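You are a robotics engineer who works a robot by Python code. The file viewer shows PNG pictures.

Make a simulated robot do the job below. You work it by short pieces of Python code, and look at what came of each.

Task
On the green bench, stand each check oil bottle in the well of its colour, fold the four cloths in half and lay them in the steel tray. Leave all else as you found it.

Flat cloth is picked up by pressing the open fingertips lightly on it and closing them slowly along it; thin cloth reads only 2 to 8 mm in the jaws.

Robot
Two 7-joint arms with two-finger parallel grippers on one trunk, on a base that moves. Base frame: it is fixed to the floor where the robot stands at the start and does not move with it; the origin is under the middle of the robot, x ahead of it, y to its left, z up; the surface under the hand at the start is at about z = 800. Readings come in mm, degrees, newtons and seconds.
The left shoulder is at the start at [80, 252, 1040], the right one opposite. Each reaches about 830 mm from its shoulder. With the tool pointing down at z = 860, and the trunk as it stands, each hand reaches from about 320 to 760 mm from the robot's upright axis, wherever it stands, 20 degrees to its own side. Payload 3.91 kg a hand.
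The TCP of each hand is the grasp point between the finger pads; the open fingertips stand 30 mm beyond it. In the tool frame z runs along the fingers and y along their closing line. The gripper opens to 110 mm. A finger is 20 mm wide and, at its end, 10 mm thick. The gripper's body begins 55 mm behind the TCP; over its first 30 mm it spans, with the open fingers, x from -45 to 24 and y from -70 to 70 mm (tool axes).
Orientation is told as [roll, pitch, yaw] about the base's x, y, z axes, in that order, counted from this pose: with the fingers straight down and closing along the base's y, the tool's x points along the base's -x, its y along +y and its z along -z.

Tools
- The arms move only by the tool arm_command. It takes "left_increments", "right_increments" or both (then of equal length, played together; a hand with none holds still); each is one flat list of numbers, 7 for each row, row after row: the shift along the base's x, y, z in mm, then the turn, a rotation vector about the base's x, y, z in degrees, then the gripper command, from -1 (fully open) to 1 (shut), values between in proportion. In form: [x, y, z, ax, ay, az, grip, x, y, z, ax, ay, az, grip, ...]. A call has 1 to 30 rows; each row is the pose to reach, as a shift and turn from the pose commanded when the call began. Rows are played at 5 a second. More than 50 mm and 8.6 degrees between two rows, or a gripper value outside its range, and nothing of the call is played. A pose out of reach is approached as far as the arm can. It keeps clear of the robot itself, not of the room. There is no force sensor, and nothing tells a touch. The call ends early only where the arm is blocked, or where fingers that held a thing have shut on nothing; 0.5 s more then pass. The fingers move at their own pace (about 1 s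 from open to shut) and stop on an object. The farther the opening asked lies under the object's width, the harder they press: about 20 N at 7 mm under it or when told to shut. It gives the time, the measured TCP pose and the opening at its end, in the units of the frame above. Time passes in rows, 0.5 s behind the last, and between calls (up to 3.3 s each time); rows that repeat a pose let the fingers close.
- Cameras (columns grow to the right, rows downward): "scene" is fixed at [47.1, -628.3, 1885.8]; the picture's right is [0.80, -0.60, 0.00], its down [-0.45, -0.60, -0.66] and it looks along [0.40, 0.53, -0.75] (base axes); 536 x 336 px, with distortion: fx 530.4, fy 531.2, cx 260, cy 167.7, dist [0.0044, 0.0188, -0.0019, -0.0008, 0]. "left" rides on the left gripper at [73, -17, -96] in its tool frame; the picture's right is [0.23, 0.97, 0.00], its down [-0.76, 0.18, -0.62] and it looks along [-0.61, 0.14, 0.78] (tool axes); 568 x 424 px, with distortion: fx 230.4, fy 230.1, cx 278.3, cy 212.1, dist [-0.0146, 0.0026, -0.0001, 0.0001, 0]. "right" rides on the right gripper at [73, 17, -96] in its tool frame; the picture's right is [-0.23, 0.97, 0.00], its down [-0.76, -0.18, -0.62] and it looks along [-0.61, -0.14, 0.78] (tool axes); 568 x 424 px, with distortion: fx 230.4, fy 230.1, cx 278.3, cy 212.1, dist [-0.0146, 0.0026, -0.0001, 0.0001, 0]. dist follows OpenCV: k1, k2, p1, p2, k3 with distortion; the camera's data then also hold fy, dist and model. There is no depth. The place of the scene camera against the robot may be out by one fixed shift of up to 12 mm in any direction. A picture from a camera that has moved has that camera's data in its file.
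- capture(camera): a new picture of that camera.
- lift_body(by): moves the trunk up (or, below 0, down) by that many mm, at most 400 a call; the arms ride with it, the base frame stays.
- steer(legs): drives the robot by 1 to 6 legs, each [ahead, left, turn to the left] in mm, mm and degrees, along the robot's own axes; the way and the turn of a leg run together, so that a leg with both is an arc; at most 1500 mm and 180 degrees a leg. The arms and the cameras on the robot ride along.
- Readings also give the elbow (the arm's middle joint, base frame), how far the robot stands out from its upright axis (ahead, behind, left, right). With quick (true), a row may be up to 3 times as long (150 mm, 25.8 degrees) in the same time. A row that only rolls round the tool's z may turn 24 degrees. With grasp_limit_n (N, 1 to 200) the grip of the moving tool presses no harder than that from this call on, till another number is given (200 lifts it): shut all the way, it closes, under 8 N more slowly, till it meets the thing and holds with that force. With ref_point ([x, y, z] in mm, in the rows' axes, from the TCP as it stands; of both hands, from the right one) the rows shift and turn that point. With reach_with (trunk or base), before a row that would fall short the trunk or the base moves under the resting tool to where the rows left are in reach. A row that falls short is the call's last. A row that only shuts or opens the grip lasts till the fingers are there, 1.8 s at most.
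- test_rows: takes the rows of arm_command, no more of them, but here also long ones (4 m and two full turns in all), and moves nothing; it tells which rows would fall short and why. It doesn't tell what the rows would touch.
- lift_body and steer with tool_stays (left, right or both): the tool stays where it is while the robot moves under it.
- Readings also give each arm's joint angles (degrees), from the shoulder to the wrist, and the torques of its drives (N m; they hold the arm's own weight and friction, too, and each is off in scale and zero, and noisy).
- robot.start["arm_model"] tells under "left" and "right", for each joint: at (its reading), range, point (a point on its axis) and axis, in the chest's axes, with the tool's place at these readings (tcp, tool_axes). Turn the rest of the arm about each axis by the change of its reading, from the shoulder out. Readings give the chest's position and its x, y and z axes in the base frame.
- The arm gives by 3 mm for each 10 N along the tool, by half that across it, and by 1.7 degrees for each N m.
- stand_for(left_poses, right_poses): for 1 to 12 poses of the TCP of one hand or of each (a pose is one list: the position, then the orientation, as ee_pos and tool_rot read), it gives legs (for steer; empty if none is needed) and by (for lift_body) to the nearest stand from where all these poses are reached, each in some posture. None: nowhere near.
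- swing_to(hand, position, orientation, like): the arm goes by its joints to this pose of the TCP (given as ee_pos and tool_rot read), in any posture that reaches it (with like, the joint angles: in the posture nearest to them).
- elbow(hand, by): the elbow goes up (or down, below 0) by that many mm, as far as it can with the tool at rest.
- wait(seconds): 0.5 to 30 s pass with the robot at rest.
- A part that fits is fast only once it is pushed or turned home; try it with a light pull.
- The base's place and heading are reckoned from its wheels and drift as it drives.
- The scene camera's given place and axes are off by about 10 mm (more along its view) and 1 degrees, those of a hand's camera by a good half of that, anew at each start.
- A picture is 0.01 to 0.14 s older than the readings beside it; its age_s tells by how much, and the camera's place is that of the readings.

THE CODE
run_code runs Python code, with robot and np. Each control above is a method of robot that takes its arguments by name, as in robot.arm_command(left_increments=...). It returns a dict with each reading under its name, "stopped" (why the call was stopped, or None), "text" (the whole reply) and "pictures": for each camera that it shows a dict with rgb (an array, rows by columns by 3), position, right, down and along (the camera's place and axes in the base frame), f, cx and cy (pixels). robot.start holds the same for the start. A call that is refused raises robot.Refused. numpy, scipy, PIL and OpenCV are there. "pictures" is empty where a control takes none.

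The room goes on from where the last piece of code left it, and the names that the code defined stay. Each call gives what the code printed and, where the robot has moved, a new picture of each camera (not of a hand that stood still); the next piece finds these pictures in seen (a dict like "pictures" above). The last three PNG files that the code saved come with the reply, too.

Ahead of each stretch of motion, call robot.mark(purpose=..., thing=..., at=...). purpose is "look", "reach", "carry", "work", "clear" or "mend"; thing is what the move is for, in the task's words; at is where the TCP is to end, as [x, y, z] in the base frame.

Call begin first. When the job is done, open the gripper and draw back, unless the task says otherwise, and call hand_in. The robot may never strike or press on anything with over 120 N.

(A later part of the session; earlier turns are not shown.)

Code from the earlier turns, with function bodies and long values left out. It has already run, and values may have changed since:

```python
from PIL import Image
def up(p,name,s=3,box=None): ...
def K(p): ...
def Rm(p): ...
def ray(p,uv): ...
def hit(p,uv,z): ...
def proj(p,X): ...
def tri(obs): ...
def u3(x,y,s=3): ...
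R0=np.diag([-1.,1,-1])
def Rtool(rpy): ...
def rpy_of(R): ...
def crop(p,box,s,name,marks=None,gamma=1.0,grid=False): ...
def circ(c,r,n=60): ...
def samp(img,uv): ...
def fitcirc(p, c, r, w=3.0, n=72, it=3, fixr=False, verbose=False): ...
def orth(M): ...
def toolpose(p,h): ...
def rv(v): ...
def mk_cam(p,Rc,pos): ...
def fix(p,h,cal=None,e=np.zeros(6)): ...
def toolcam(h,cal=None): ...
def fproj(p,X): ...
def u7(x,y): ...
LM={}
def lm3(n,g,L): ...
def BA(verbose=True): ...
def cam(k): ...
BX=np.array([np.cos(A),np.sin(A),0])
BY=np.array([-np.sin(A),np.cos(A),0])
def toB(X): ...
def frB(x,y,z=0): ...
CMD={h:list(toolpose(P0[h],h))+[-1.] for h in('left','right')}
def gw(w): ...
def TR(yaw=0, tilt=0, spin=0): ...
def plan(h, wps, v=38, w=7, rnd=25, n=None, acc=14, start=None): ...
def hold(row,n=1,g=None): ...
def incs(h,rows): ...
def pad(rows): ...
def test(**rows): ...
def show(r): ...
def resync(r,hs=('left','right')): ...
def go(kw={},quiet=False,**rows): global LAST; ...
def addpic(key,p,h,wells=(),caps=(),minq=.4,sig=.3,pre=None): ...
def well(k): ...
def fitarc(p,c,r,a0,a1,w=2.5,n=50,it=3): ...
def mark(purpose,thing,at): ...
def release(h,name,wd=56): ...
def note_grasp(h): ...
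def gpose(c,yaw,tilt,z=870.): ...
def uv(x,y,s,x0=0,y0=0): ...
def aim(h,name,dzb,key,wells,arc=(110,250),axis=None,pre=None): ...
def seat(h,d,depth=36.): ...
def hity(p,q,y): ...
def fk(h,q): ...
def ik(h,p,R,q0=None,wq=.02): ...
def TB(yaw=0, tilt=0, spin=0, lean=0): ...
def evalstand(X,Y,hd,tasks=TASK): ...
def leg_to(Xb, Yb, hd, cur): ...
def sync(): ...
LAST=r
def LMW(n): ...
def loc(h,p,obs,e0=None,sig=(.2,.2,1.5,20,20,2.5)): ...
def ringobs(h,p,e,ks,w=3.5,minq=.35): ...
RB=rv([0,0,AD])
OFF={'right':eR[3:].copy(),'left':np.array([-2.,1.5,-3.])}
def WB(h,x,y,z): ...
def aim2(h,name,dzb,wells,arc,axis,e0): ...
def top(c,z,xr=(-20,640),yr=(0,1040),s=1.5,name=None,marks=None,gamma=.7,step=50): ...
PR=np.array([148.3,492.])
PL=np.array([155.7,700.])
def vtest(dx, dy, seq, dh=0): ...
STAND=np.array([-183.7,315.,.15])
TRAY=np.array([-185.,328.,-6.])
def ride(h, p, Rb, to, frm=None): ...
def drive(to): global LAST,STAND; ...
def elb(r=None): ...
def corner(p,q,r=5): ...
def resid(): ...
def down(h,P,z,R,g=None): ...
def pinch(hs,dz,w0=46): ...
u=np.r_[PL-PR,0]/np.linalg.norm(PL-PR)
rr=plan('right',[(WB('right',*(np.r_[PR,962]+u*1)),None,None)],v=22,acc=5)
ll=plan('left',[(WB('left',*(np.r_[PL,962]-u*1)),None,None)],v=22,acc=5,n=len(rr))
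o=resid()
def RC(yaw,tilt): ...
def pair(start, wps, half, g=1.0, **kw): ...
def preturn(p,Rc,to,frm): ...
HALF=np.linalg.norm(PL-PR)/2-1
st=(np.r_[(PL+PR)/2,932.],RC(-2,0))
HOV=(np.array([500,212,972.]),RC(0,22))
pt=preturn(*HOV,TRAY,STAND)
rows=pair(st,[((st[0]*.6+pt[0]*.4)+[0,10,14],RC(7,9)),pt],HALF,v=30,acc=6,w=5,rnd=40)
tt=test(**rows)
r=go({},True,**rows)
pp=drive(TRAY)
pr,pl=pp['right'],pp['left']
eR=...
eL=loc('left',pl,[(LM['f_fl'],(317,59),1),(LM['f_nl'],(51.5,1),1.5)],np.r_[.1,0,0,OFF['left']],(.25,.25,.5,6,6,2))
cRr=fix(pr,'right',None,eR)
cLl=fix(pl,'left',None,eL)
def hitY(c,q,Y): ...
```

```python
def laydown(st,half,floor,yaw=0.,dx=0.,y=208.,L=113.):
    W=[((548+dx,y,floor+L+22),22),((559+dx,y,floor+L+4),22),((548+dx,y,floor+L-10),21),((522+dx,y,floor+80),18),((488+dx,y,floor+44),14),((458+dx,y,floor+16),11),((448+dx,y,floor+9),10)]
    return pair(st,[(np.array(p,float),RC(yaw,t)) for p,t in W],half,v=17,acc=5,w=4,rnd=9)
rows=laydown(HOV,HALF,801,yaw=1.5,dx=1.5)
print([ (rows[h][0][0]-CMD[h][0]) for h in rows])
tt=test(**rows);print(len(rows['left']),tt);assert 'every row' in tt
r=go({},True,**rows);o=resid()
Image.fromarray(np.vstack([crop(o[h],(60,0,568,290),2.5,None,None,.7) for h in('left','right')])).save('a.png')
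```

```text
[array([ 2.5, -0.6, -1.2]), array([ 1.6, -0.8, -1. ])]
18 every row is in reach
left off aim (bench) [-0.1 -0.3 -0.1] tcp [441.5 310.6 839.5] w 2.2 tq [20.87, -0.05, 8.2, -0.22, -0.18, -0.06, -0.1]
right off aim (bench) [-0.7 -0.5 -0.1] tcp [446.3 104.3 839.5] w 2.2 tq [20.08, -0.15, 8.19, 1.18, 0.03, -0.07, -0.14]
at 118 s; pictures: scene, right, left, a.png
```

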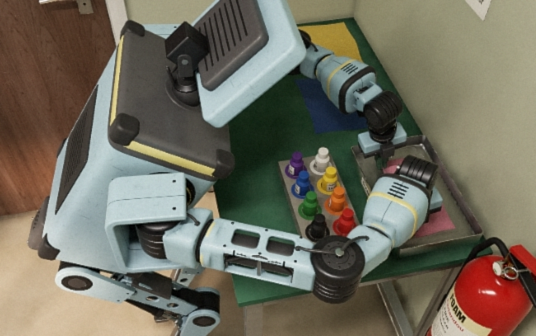

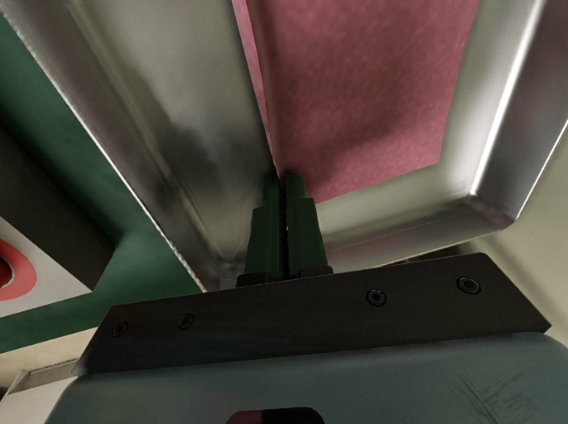

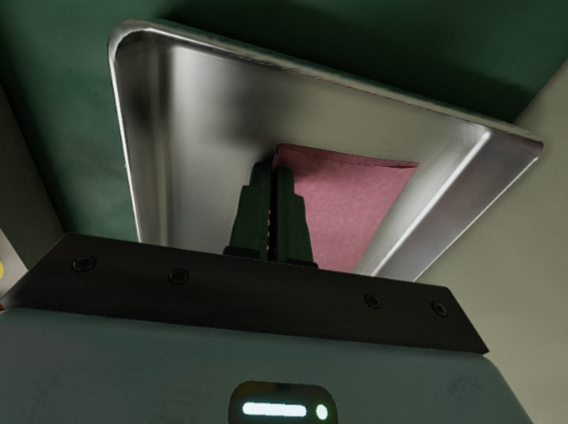

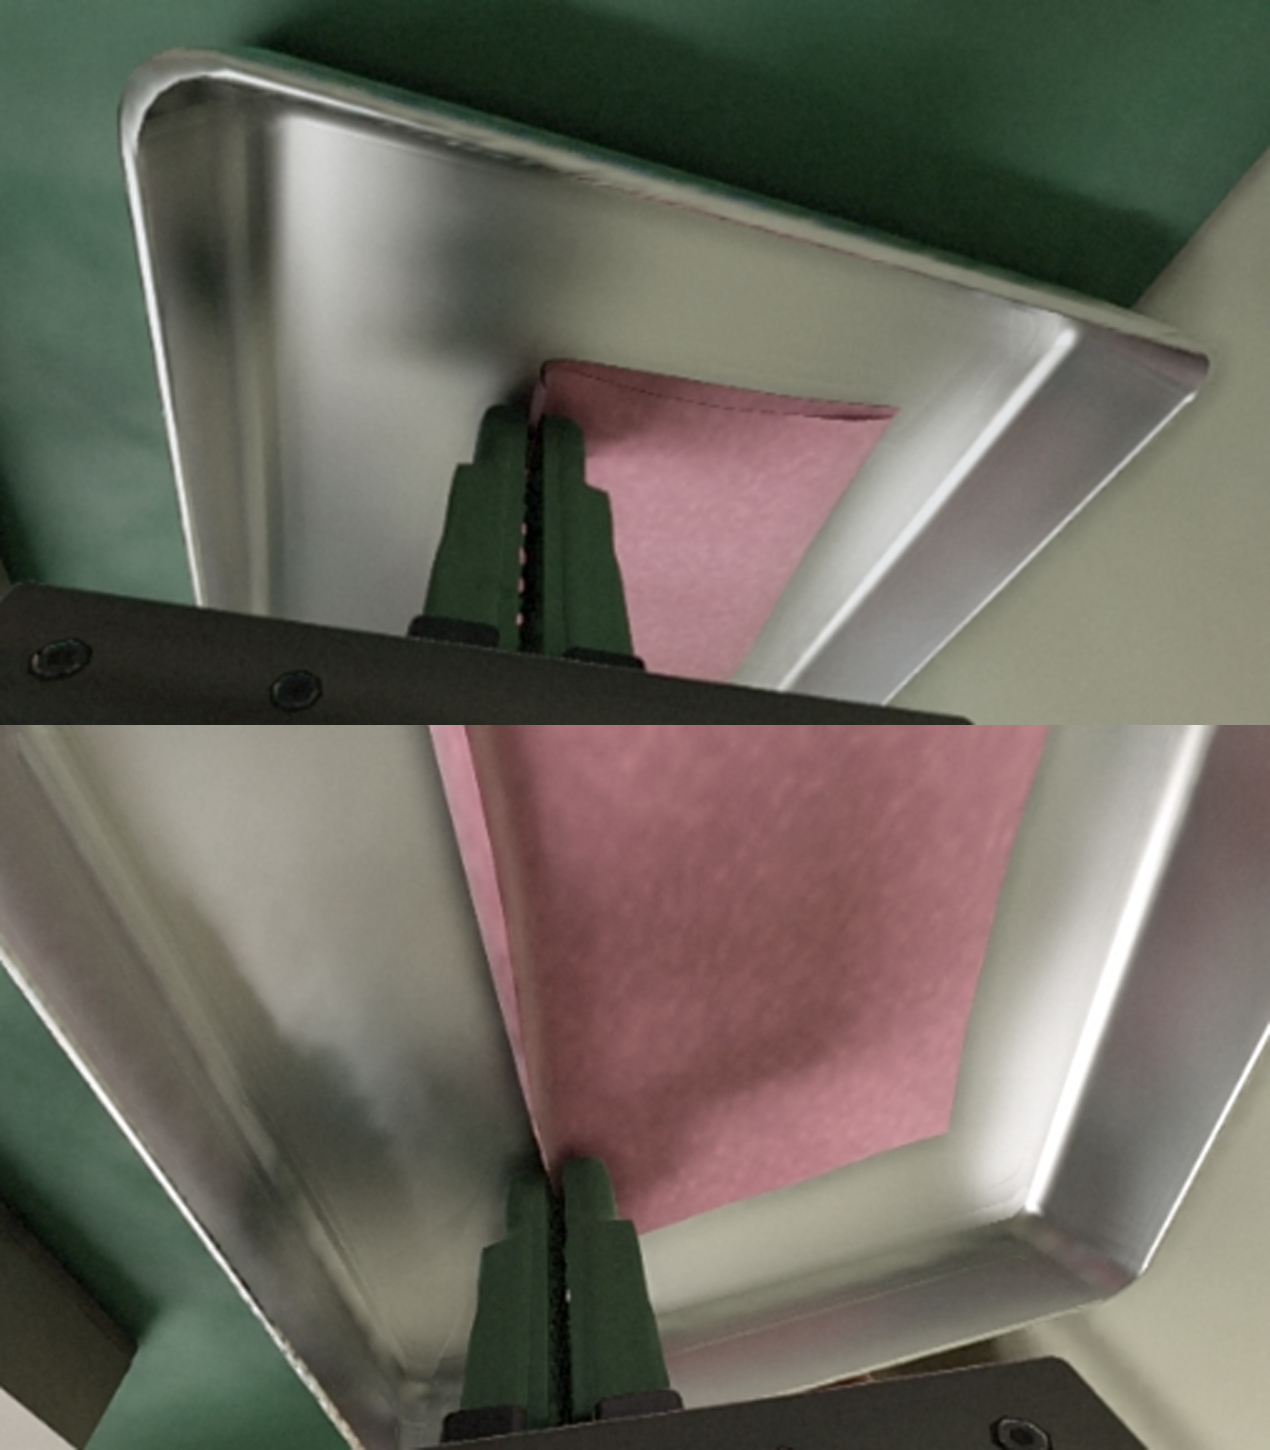

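```python
def letgo(nxt,name,v=40):
    rows={}
    for h in('left','right'):
        p0,R_,_=CMD[h];a=[(p0+[0,0,1]-1*BX,R_,gw(16)),(p0+[0,0,3]-3*BX,R_,gw(34)),(p0+[0,0,7]-5*BX,R_,gw(48))]
        rows[h]=a+plan(h,[(p0+[0,0,60]-8*BX,None,None)]+nxt[h],start=a[-1],v=v,acc=9,rnd=25)
    tt=test(**rows);print(len(rows['left']),len(rows['right']),tt);assert 'every row' in tt
    mark('clear',name,rows['right'][-1][0]);return go({},True,**rows)
PICKB=np.array([-165.,330.,15.])
PR=np.array([446.,491.]);PL=np.array([446.,700.]);SP=-90.
nxt={h:[(*ride(h,(*P,945),TB(0,0,SP),PICKB),gw(46))] for h,P in(('left',PL),('right',PR))}
r=letgo(nxt,'pink cloth');o=resid()
top(fix(o['right'],'right',None,np.r_[0,0,0,OFF['right']]),803,(350,640),(20,400),3,'a.png')
crop(robot.capture(camera='scene')['pictures']['scene'],(340,110,536,290),5,'b.png',None,.7,True)
```

```text
13 13 every row is in reach
left off aim (bench) [-0.5 -0.2 -0.2] tcp [515.9 448.9 944.8] w 47.9 tq [22.77, -0.38, 6.01, 0.09, -0.07, 0.12, 0.01]
right off aim (bench) [-0.2 -0.1  0.1] tcp [440.8 254.1 945.1] w 48.0 tq [20.69, 0.54, 6.38, 0.8, 0.07, -0.21, -0.11]
at 121 s; pictures: scene, right, left, a.png, b.png
```

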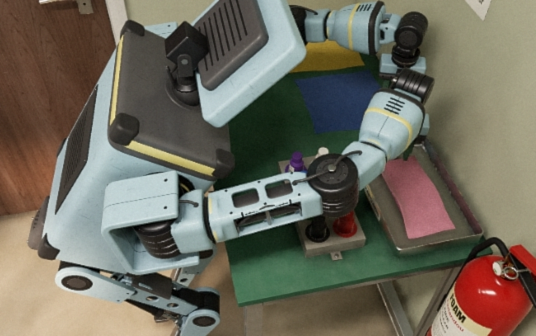

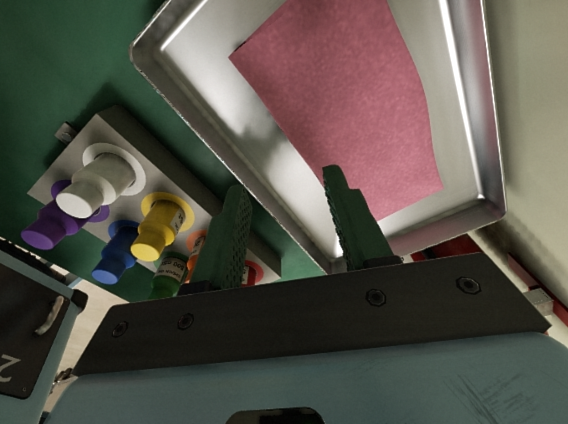

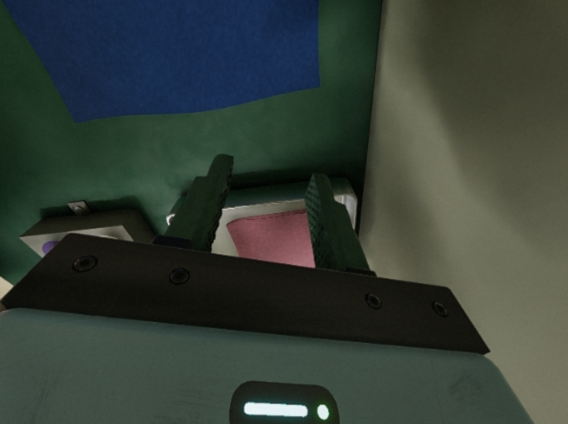

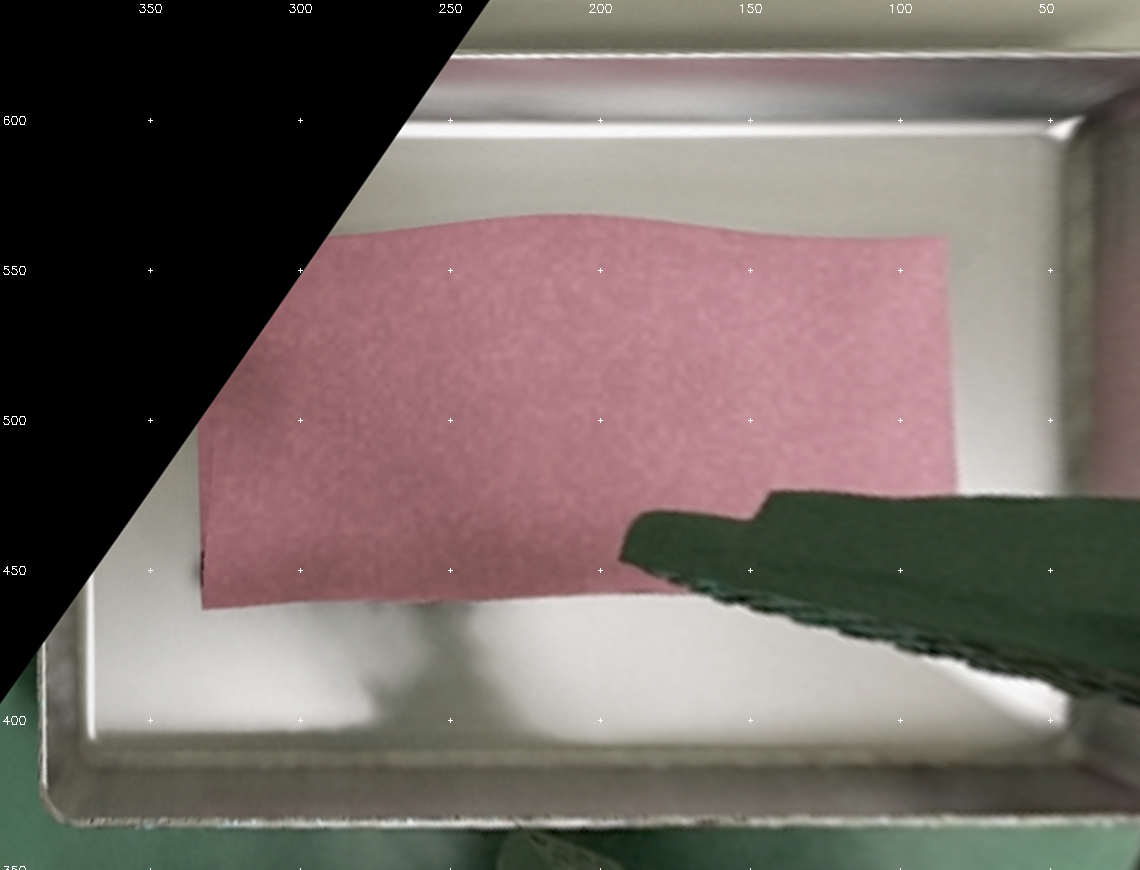

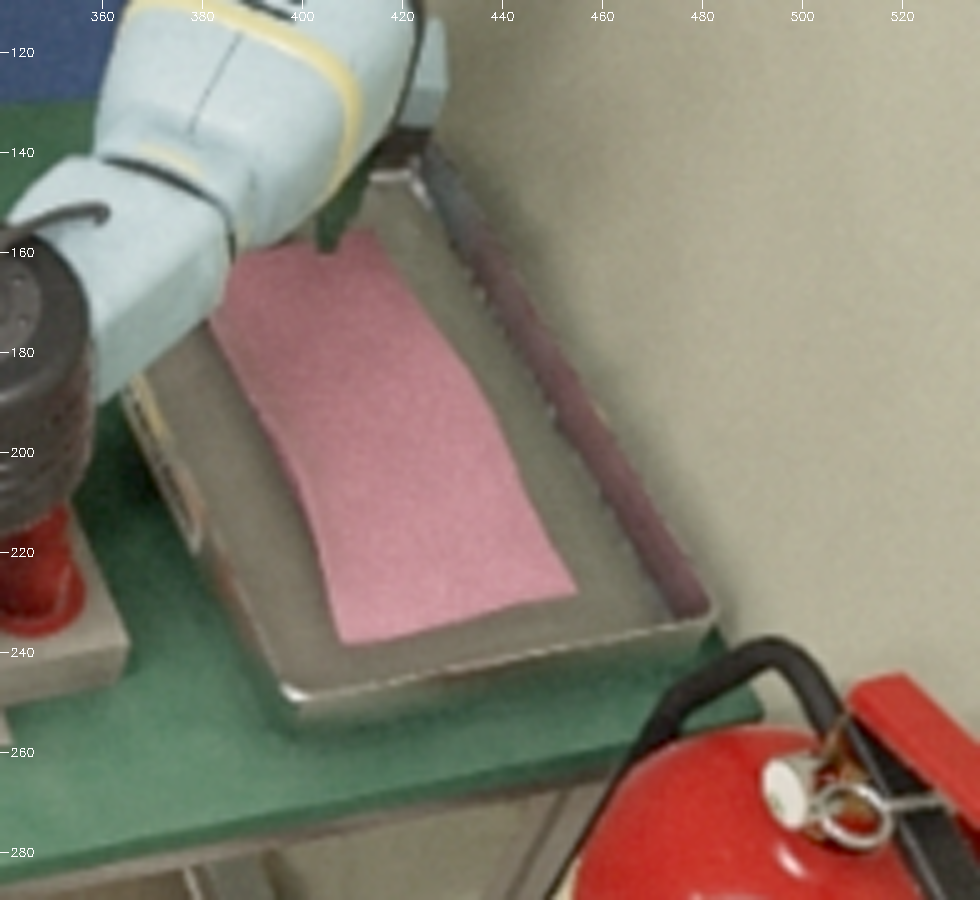

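```python
mark('reach','blue cloth',WB('right',*PR,830))
pp=drive(PICKB);elb();pr,pl=pp['right'],pp['left']
Image.fromarray(np.hstack([top(fix(pp[h],h,None,np.r_[0,0,0,OFF[h]]),799.5,(250,640),(330,800),1.7,marks=[PR,PL]) for h in('left','right')])).save('a.png')
```

```text
leg [22.4, 3.8, 21.15] stand [-162.1  331.6   15.2] None out [740.0, 320.0, 390.0, 310.0]
left elbow (bench) [ 148.2  749.2 1076. ]
at 123 s; pictures: scene, right, left, a.png
```

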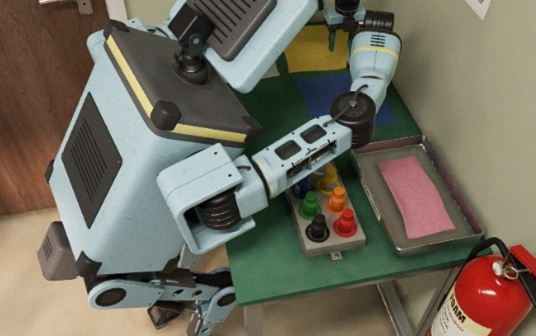

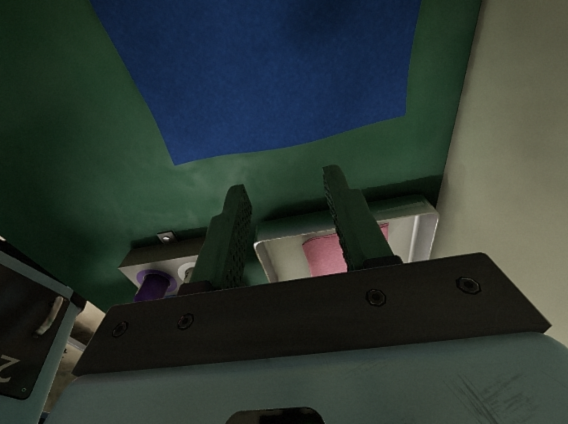

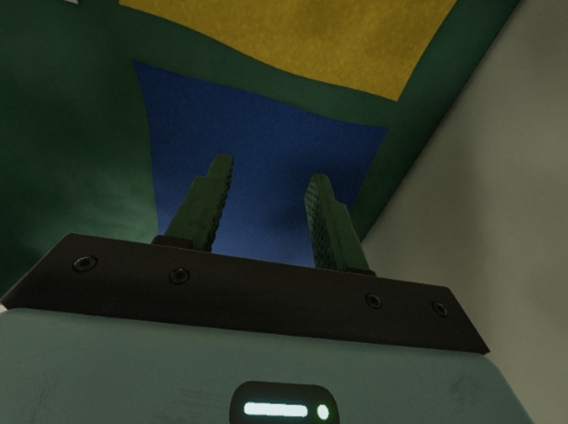

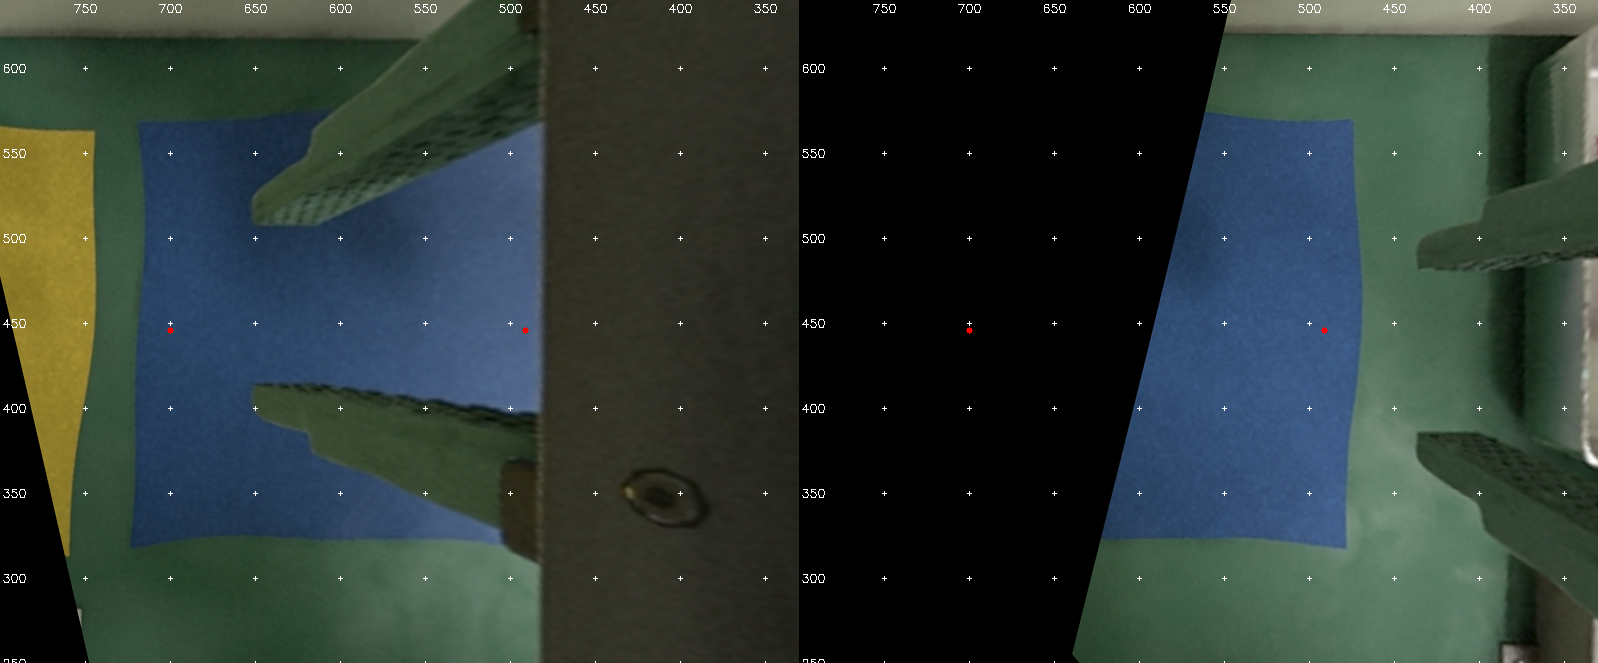

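```python
def touch(PL_,PR_,Rp,z=829.2,want=2.1):
    rows={'left':down('left',PL_,z,Rp,gw(46)),'right':down('right',PR_,z,Rp,gw(46))}
    tt=test(**rows);print(tt);assert 'every row' in tt
    go({},True,**rows);o=resid();rs={h:(toolpose(o[h],h)[0]-CMD[h][0])[2] for h in rows}
    for _ in range(2):
        low=[h for h in rs if rs[h]<.7]
        if not low: break
        go({},True,**{h:[(CMD[h][0]-[0,0,2.5],CMD[h][1],CMD[h][2])] for h in low});o=resid();rs={h:(toolpose(o[h],h)[0]-CMD[h][0])[2] for h in rows}
    return {h:rs[h]-want for h in rs},o
def pinch(hs,dz):
    rows={h:[(CMD[h][0]+[0,0,dz[h]],CMD[h][1],gw(w)) for w in(39,32,25,18,11,0)] for h in hs}
    return go({},True,**rows)
PR=np.array([443.5,494.]);PL=np.array([443.5,698.]);Rp=RB@TB(0,0,-90)
dz,o=touch(PL,PR,Rp);print(dz)
mark('work','blue cloth',CMD['right'][0])
r=pinch(('left','right'),dz);o=resid()
Image.fromarray(np.vstack([crop(o[h],(30,40,520,290),2.5,None,None,.55) for h in('left','right')])).save('a.png')
```

```text
every row is in reach
left off aim (bench) [-0.2 -0.4  1.5] tcp [443.3 697.6 830.7] w 44.2 tq [20.7, 0.34, 6.86, 0.18, -0.01, -0.08, -0.09]
right off aim (bench) [0.7 0.1 2.3] tcp [444.2 494.1 831.5] w 45.6 tq [18.21, -0.69, 5.39, 2.28, 0.48, -0.01, -0.08]
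{'left': np.float64(-0.5834455731852359), 'right': np.float64(0.199644995918129)}
left off aim (bench) [-0.1 -0.7  1.9] tcp [443.4 697.3 830.5] w 2.4 tq [19.87, 1.42, 5.7, -0.02, 0.03, -0.2, 0.03]
right off aim (bench) [0.3 0.2 2.1] tcp [443.8 494.2 831.5] w 2.2 tq [19.2, -0.1, 6.03, 1.57, 0.12, -0.19, -0.05]
at 133 s; pictures: scene, right, left, a.png
```

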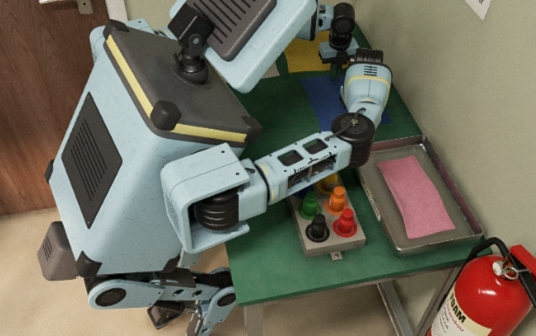

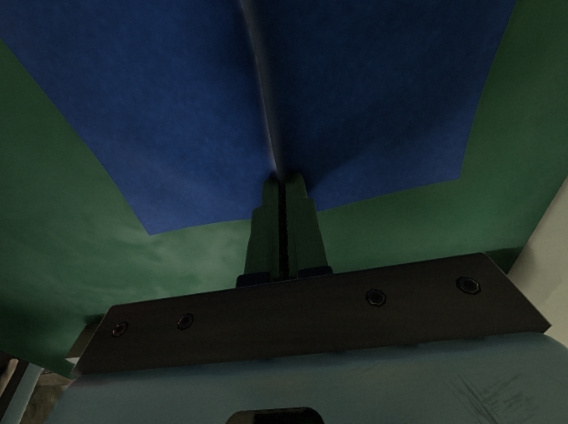

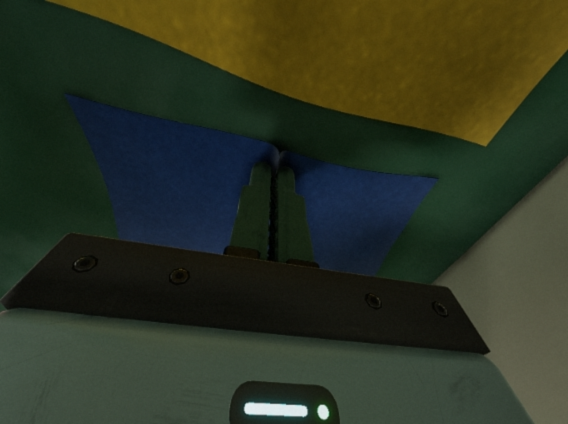

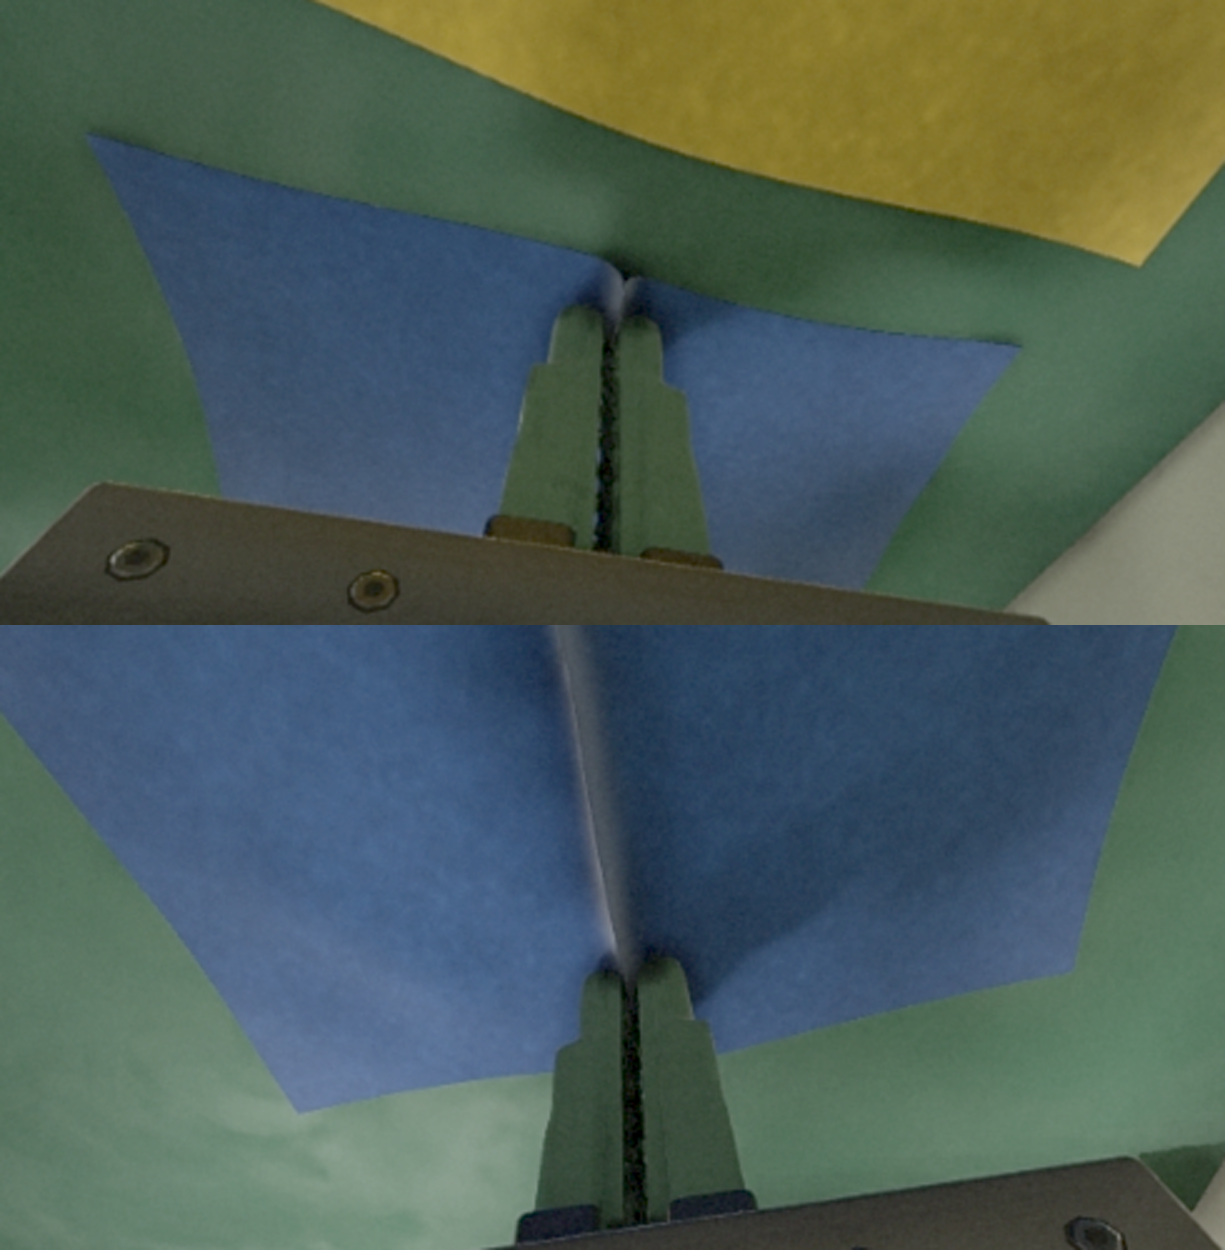

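```python
def liftcarry(PL_,PR_,name,to,via=None):
    global HALF
    u=PL_-PR_;HALF=np.linalg.norm(u)/2-1;yaw=-np.degrees(np.arctan2(u[0],u[1]));c=(PL_+PR_)/2
    st=(np.r_[c,801.],RC(yaw,0));pt=preturn(*HOV,to,STAND)
    a=pair(st,[(np.r_[c,935.],RC(yaw,0))]+(via or [])+[pt],HALF,v=24,acc=5,w=5,rnd=22)
    tt=test(**a);print(len(a['left']),tt,[a[h][0][0]-CMD[h][0] for h in a]);assert 'every row' in tt
    mark('work',name,a['right'][-1][0])
    r=go({},True,**a);print(r['left_gripper_width'],r['right_gripper_width'])
    assert min(r['left_gripper_width'],r['right_gripper_width'])>1
TRAY=np.array([-183.,328.,-6.])
liftcarry(PL,PR,'blue cloth',TRAY)
mark('carry','blue cloth',WB('right',445,107,842))
pp=drive(TRAY);print(LAST['left_gripper_width'],LAST['right_gripper_width'])
def trayview(pp):
    for h in('left','right'):
        t,R_=toolpose(pp[h],h);print(h,'tip',toB(t+OFF[h]+30*R_[:,2]))
    rim=[(382.3,38),(594.9,38.2),(595.5,372.5),(382.8,372.3)]
    Image.fromarray(np.hstack([top(fix(pp[h],h,None,np.r_[0,0,0,OFF[h]]),837.5,(300,650),(0,420),1.8,marks=rim) for h in('left','right')])).save('a.png')
trayview(pp)
```

```text
17 every row is in reach [array([-0.4, -0.9,  4.8]), array([0.4, 0.9, 4. ])]
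2.4 2.2
leg [-21.3, -1.9, -21.15] stand [-184.5  327.3   -5.8] None out [720.0, 320.0, 350.0, 430.0]
2.4 2.2
left tip [496.2 315.5 972.4]
right tip [498.9 113.9 971.8]
at 138 s; pictures: scene, right, left, a.png
```

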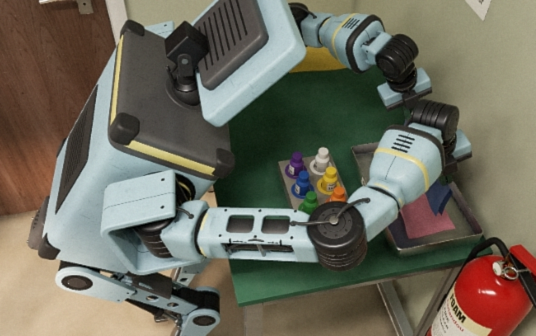

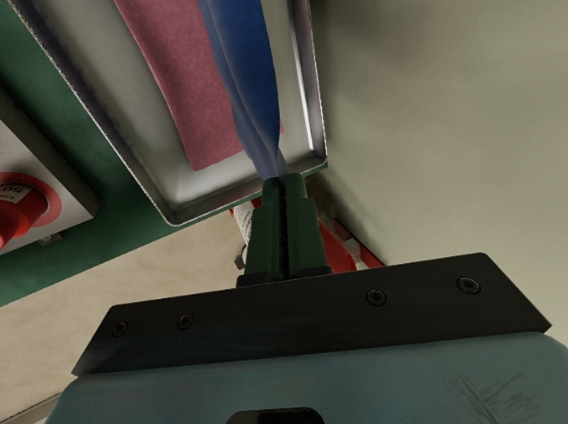

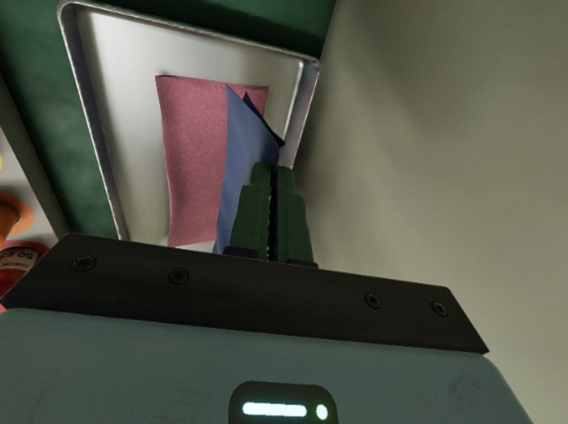

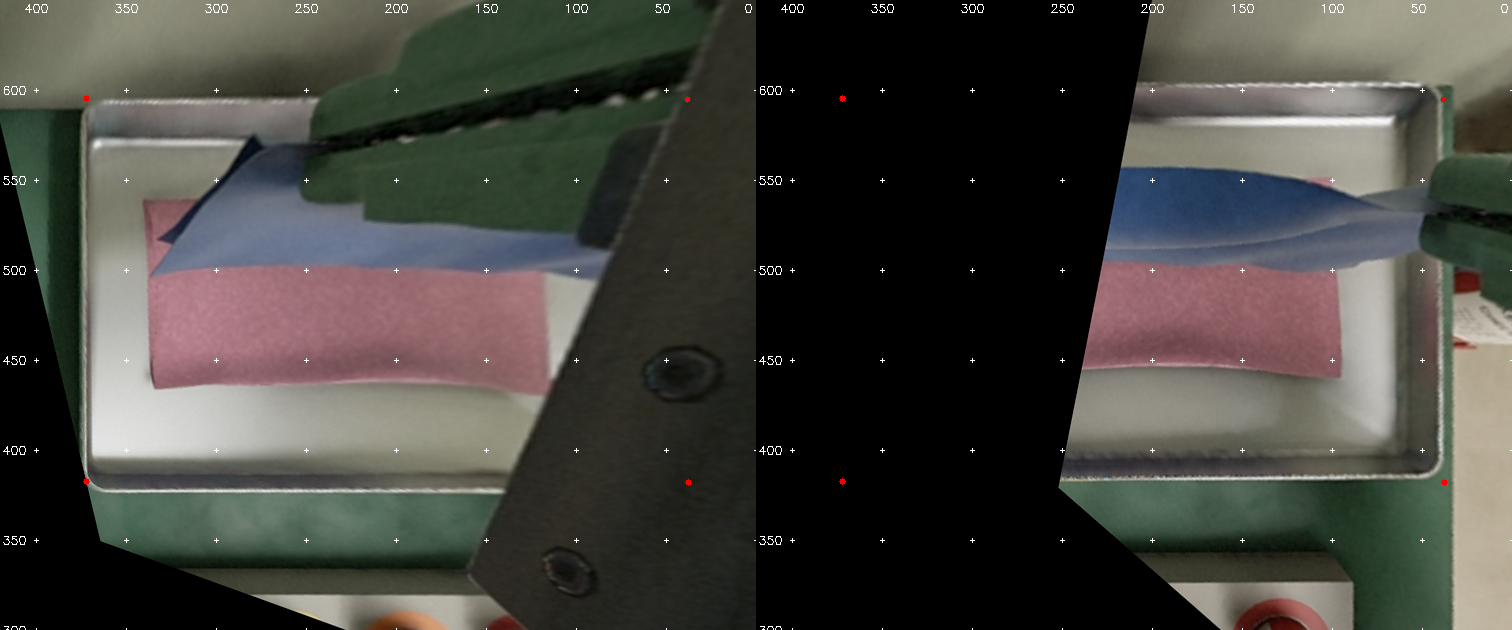

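```python
def pairstate():
    tp={h:toB(CMD[h][0]+OFF[h]+30*CMD[h][1][:,2]) for h in('left','right')};u=tp['left']-tp['right']
    return ((tp['left']+tp['right'])/2,RC(-np.degrees(np.arctan2(u[0],u[1])),22))
rows=laydown(pairstate(),HALF,808,yaw=1.5,dx=-3,y=209)
print([ (rows[h][0][0]-CMD[h][0]) for h in rows])
tt=test(**rows);print(len(rows['left']),tt);assert 'every row' in tt
r=go({},True,**rows);o=resid()
Image.fromarray(np.vstack([crop(o[h],(60,0,568,290),2.5,None,None,.7) for h in('left','right')])).save('a.png')
```

```text
[array([ 1.6, -1.1, -1.6]), array([ 1.5, -1.4, -0.9])]
18 every row is in reach
left off aim (bench) [-0.4  0.1  0.3] tcp [436.7 309.9 846.8] w 2.4 tq [20.53, 0.81, 8.38, 0.25, 0.0, 0.03, -0.04]
right off aim (bench) [-0.1 -0.1 -0.2] tcp [442.4 107.8 846.3] w 2.2 tq [19.81, 0.26, 8.15, 2.31, -0.02, -0.29, -0.07]
at 143 s; pictures: scene, right, left, a.png
```

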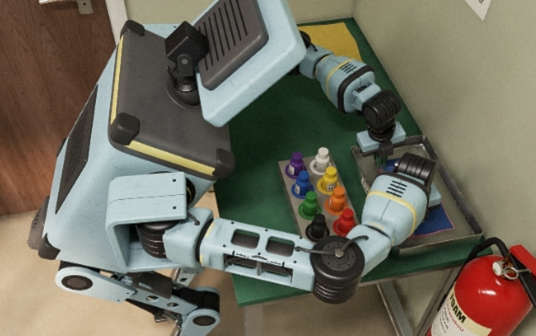

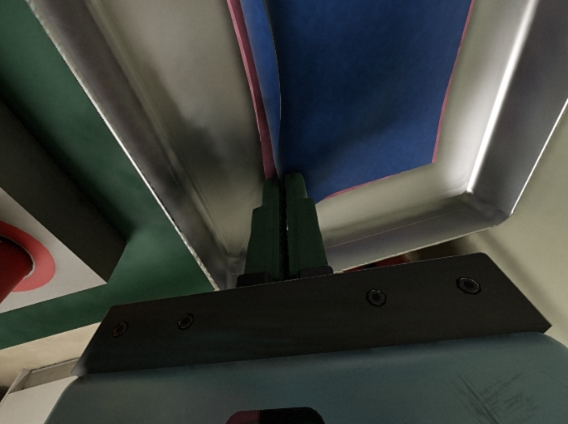

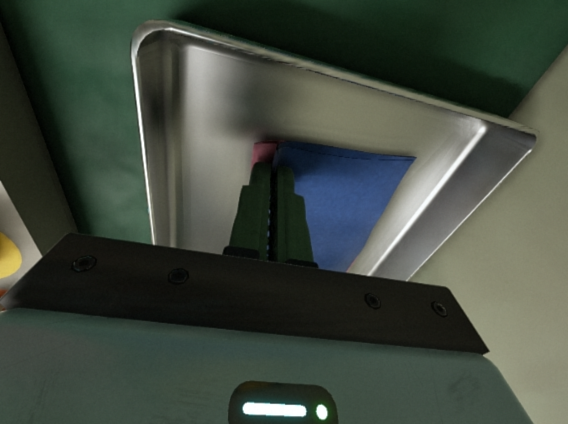

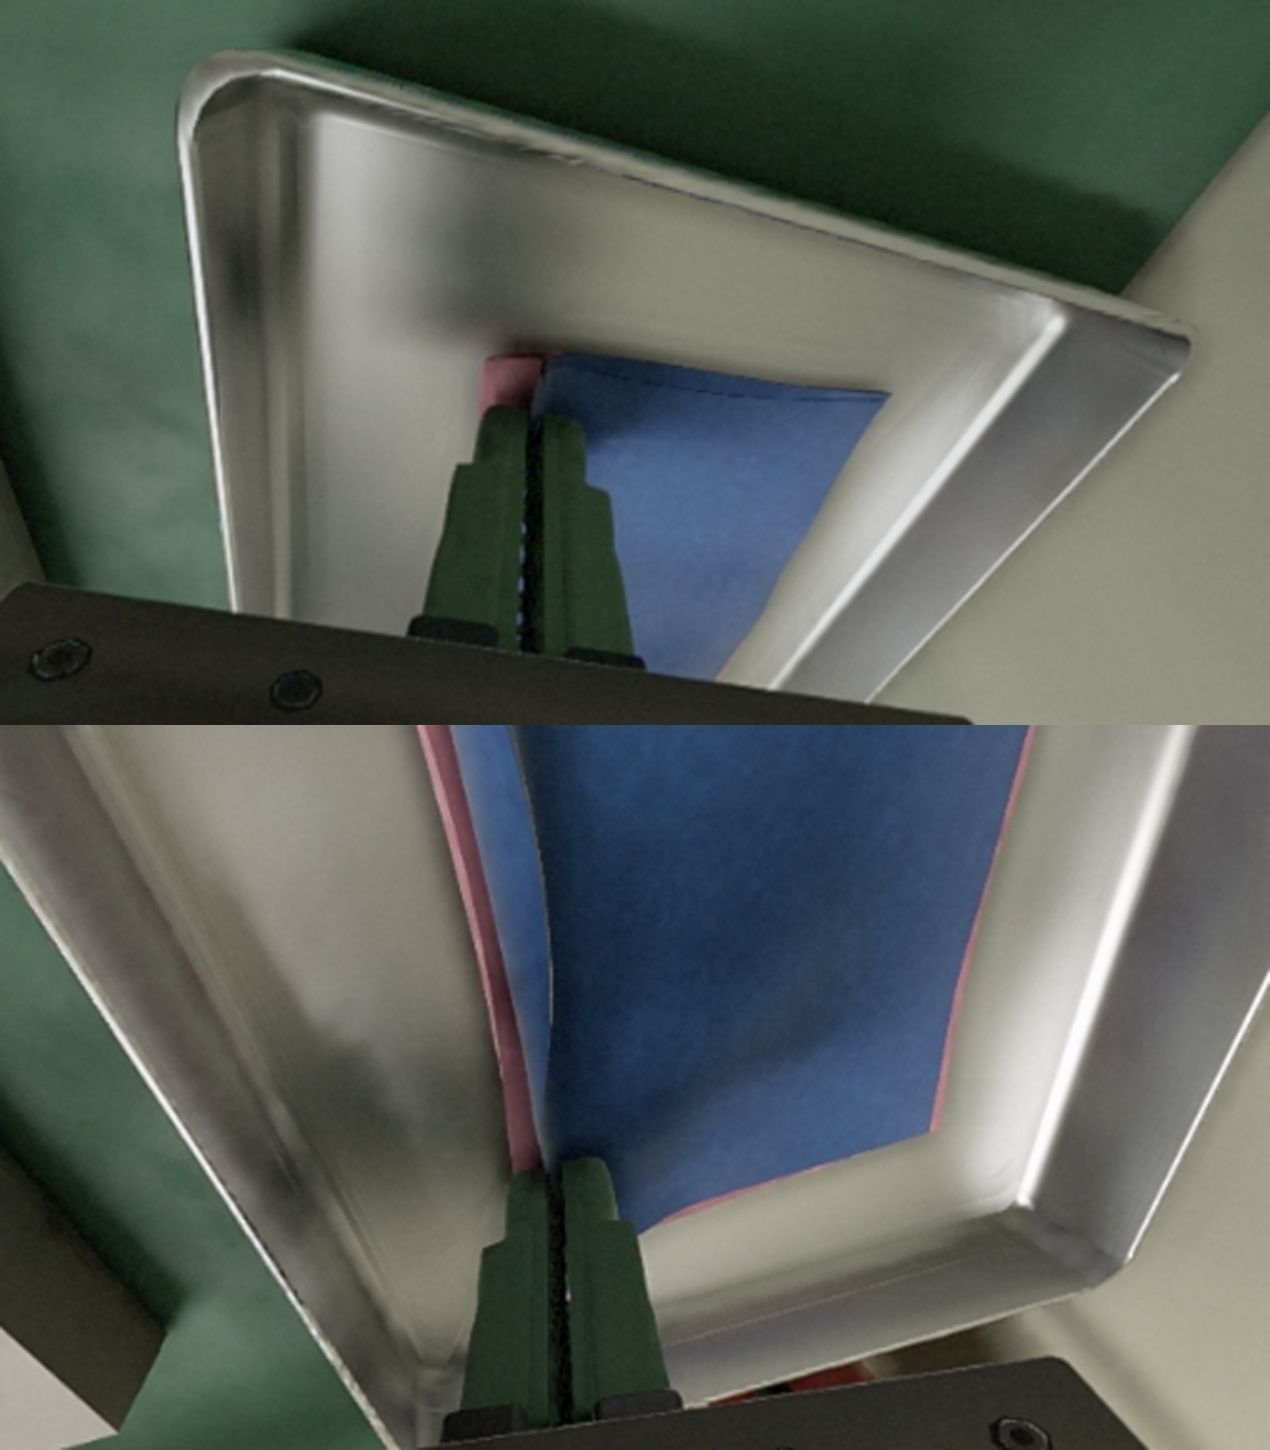

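```python
PR=np.array([443.5,494.]);PL=np.array([443.5,698.]);DG=np.array([438.,771.]);Rd=RB@TB(0,0,-94)
nxt={'right':[(*ride('right',(*PR,945),TB(0,0,-90),PICKB),gw(46))],
     'left':[(WB('left',432,420,925),None,gw(60)),(WB('left',DG[0],DG[1]-25,900),Rd,gw(100)),(WB('left',*DG,862),Rd,gw(100))]}
r=letgo(nxt,'blue cloth',v=44);elb();o=resid()
a=top(fix(o['right'],'right',None,np.r_[0,0,0,OFF['right']]),810,(350,640),(20,400),2)
b=top(fix(o['left'],'left',None,np.r_[0,0,0,OFF['left']]),799.5,(300,590),(650,1000),2,marks=[DG+[55,-3.8],DG-[55,-3.8]])
Image.fromarray(np.hstack([b,a])).save('a.png')
crop(robot.capture(camera='scene')['pictures']['scene'],(340,110,536,290),5,'b.png',None,.7,True)
```

```text
21 13 every row is in reach
left elbow (bench) [ 135.4  833.5 1029.9]
left off aim (bench) [-0.6  0.4  0.2] tcp [437.4 771.4 862.2] w 100.7 tq [15.64, 1.08, 8.76, 0.3, -0.09, 0.08, -0.07]
right off aim (bench) [-0.4 -0.2 -0.1] tcp [442.2 263.8 944.9] w 45.4 tq [20.72, 0.68, 6.48, 1.17, 0.13, -0.16, -0.07]
at 147 s; pictures: scene, right, left, a.png, b.png
```

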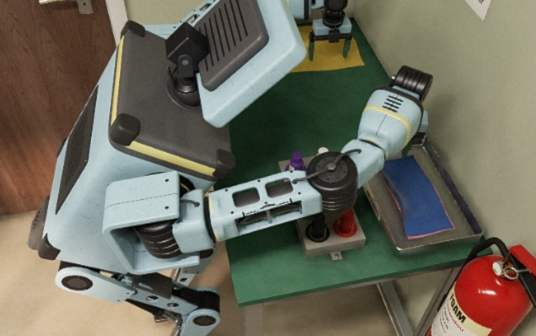

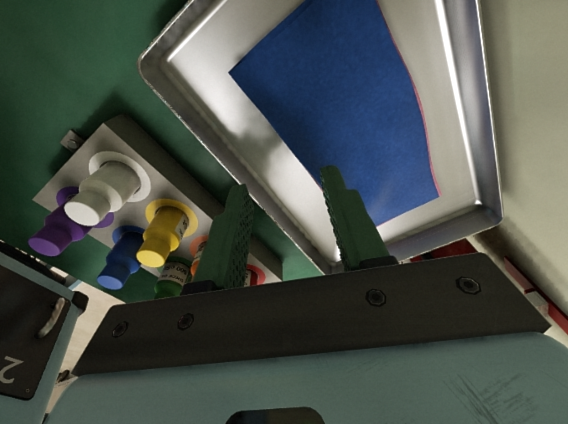

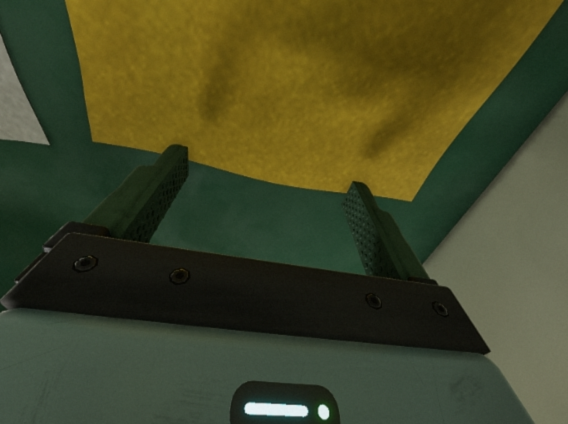

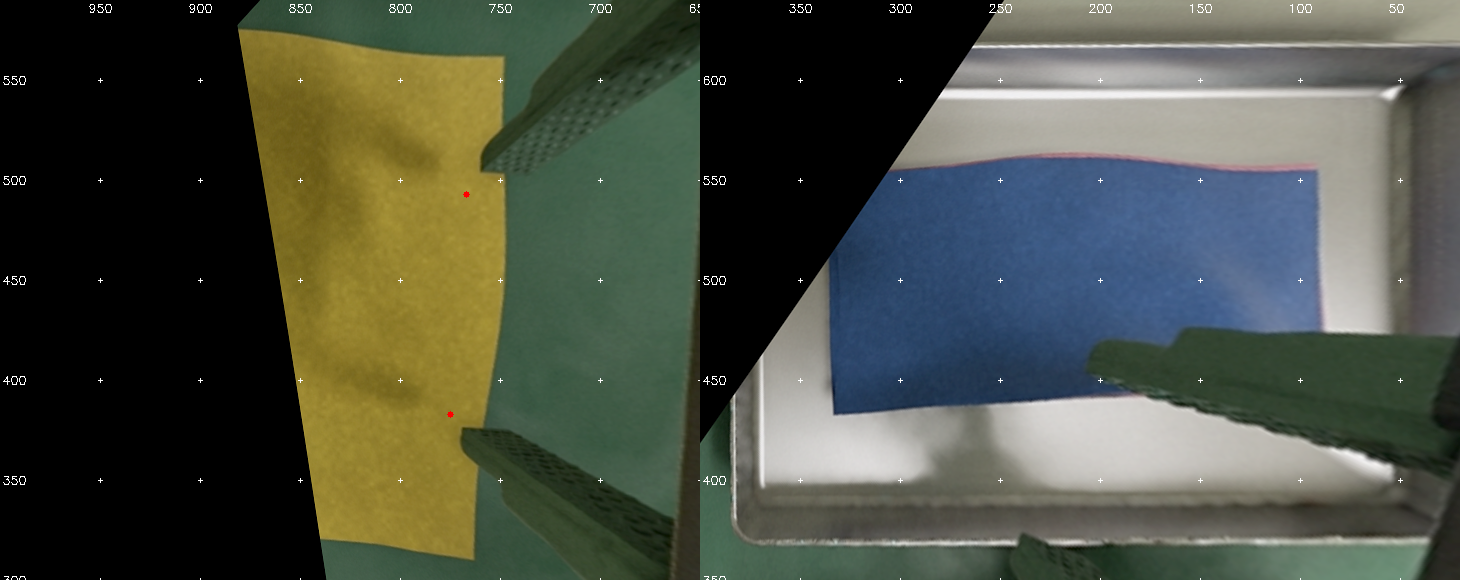

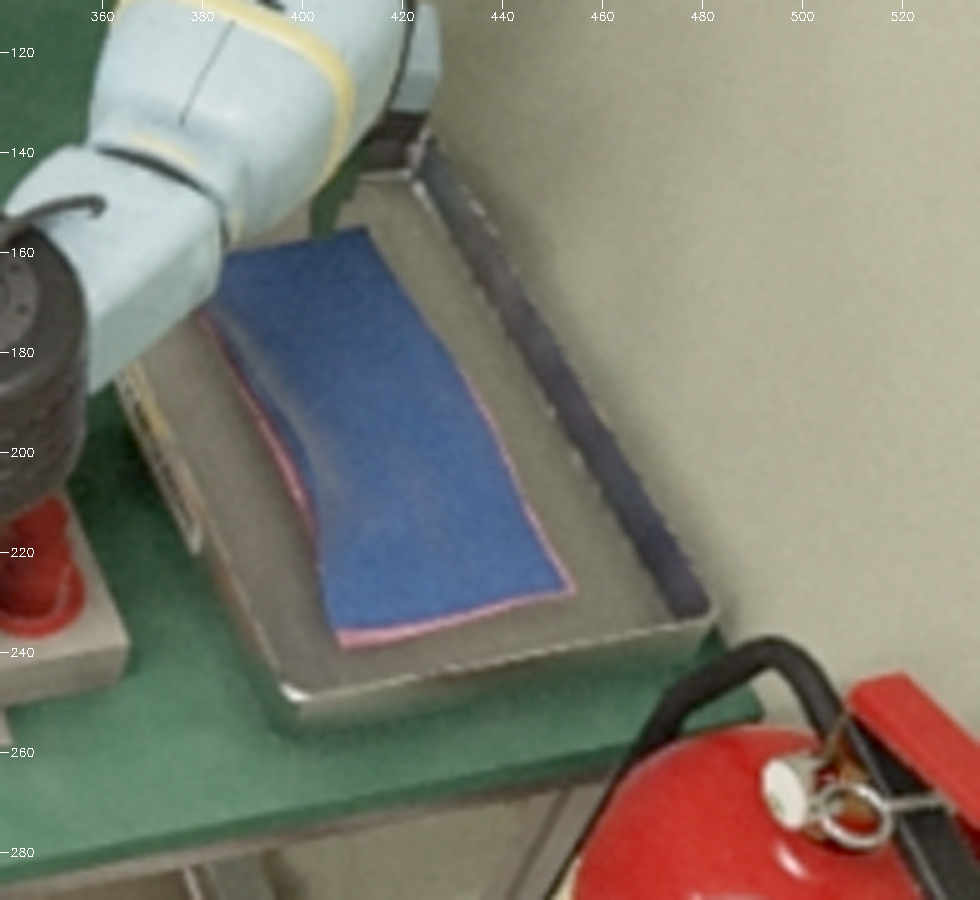

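```python
def press(h,P,R,z=829.,want=2.0):
    rows=plan(h,[(WB(h,*P,z+6),R,None)],v=20,acc=10)+[(WB(h,*P,z+2.5),R,CMD[h][2]),(WB(h,*P,z),R,CMD[h][2])]
    go({},True,**{h:rows})
    for _ in range(3):
        p=robot.capture(camera=h)['pictures'][h];rs=(toolpose(p,h)[0]-CMD[h][0])[2];print('pressed by',round(rs,1),'at',z)
        if rs>.7: break
        z-=2.5;go({},True,**{h:[(WB(h,*P,z),R,CMD[h][2])]})
    return z+rs-want
DG=np.array([438.,774.])
mark('reach','yellow cloth',WB('left',*DG,829))
zp=press('left',DG,Rd)
END=np.array([434.,502.])
rows=plan('left',[(WB('left',DG[0],DG[1]-8,zp),None,None),(WB('left',*END,zp),RB@TB(0,0,-91),None)],v=20,acc=4,rnd=5)
tt=test(left=rows);print(len(rows),tt);assert 'every row' in tt
mark('carry','yellow cloth',rows[-1][0])
r=go({},True,left=rows);o=resid()
```

```text
pressed by 2.3 at 829.0
19 every row is in reach
left off aim (bench) [0.1 0.4 1.1] tcp [434.1 502.4 830.4] w 100.5 tq [17.59, -0.37, 8.07, 0.62, 0.28, 0.17, -0.01]
right off aim (bench) [-0.6 -0.2 -0.2] tcp [442.  263.9 944.8] w 45.4 tq [21.23, 0.86, 6.3, 1.24, 0.12, -0.13, -0.1]
at 153 s; pictures: scene, left
```

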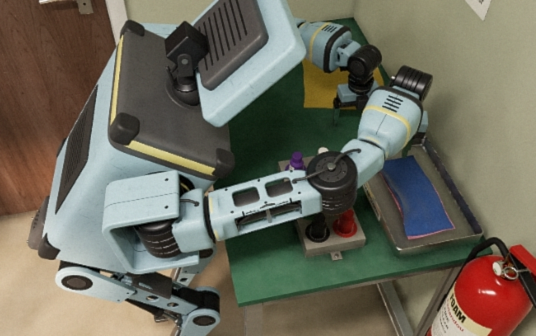

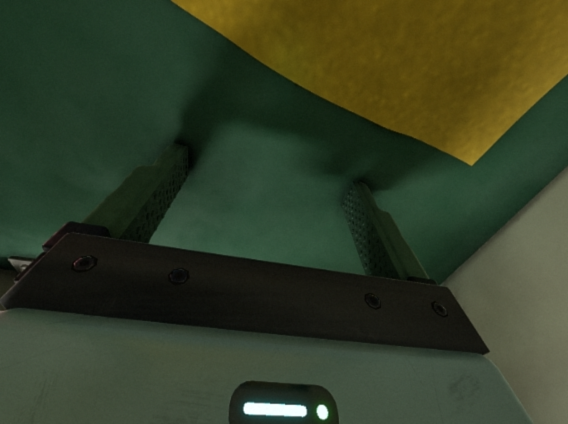

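```python
s_=fix(robot.capture(camera='scene')['pictures']['scene'],'scene')
a=top(fix(o['left'],'left',None,np.r_[0,0,0,OFF['left']]),799.5,(200,640),(420,900),1.7)
b=top(s_,799.5,(200,640),(420,900),1.7)
Image.fromarray(np.hstack([a,b])).save('a.png')
```

```text
at 153 s; pictures: a.png
```

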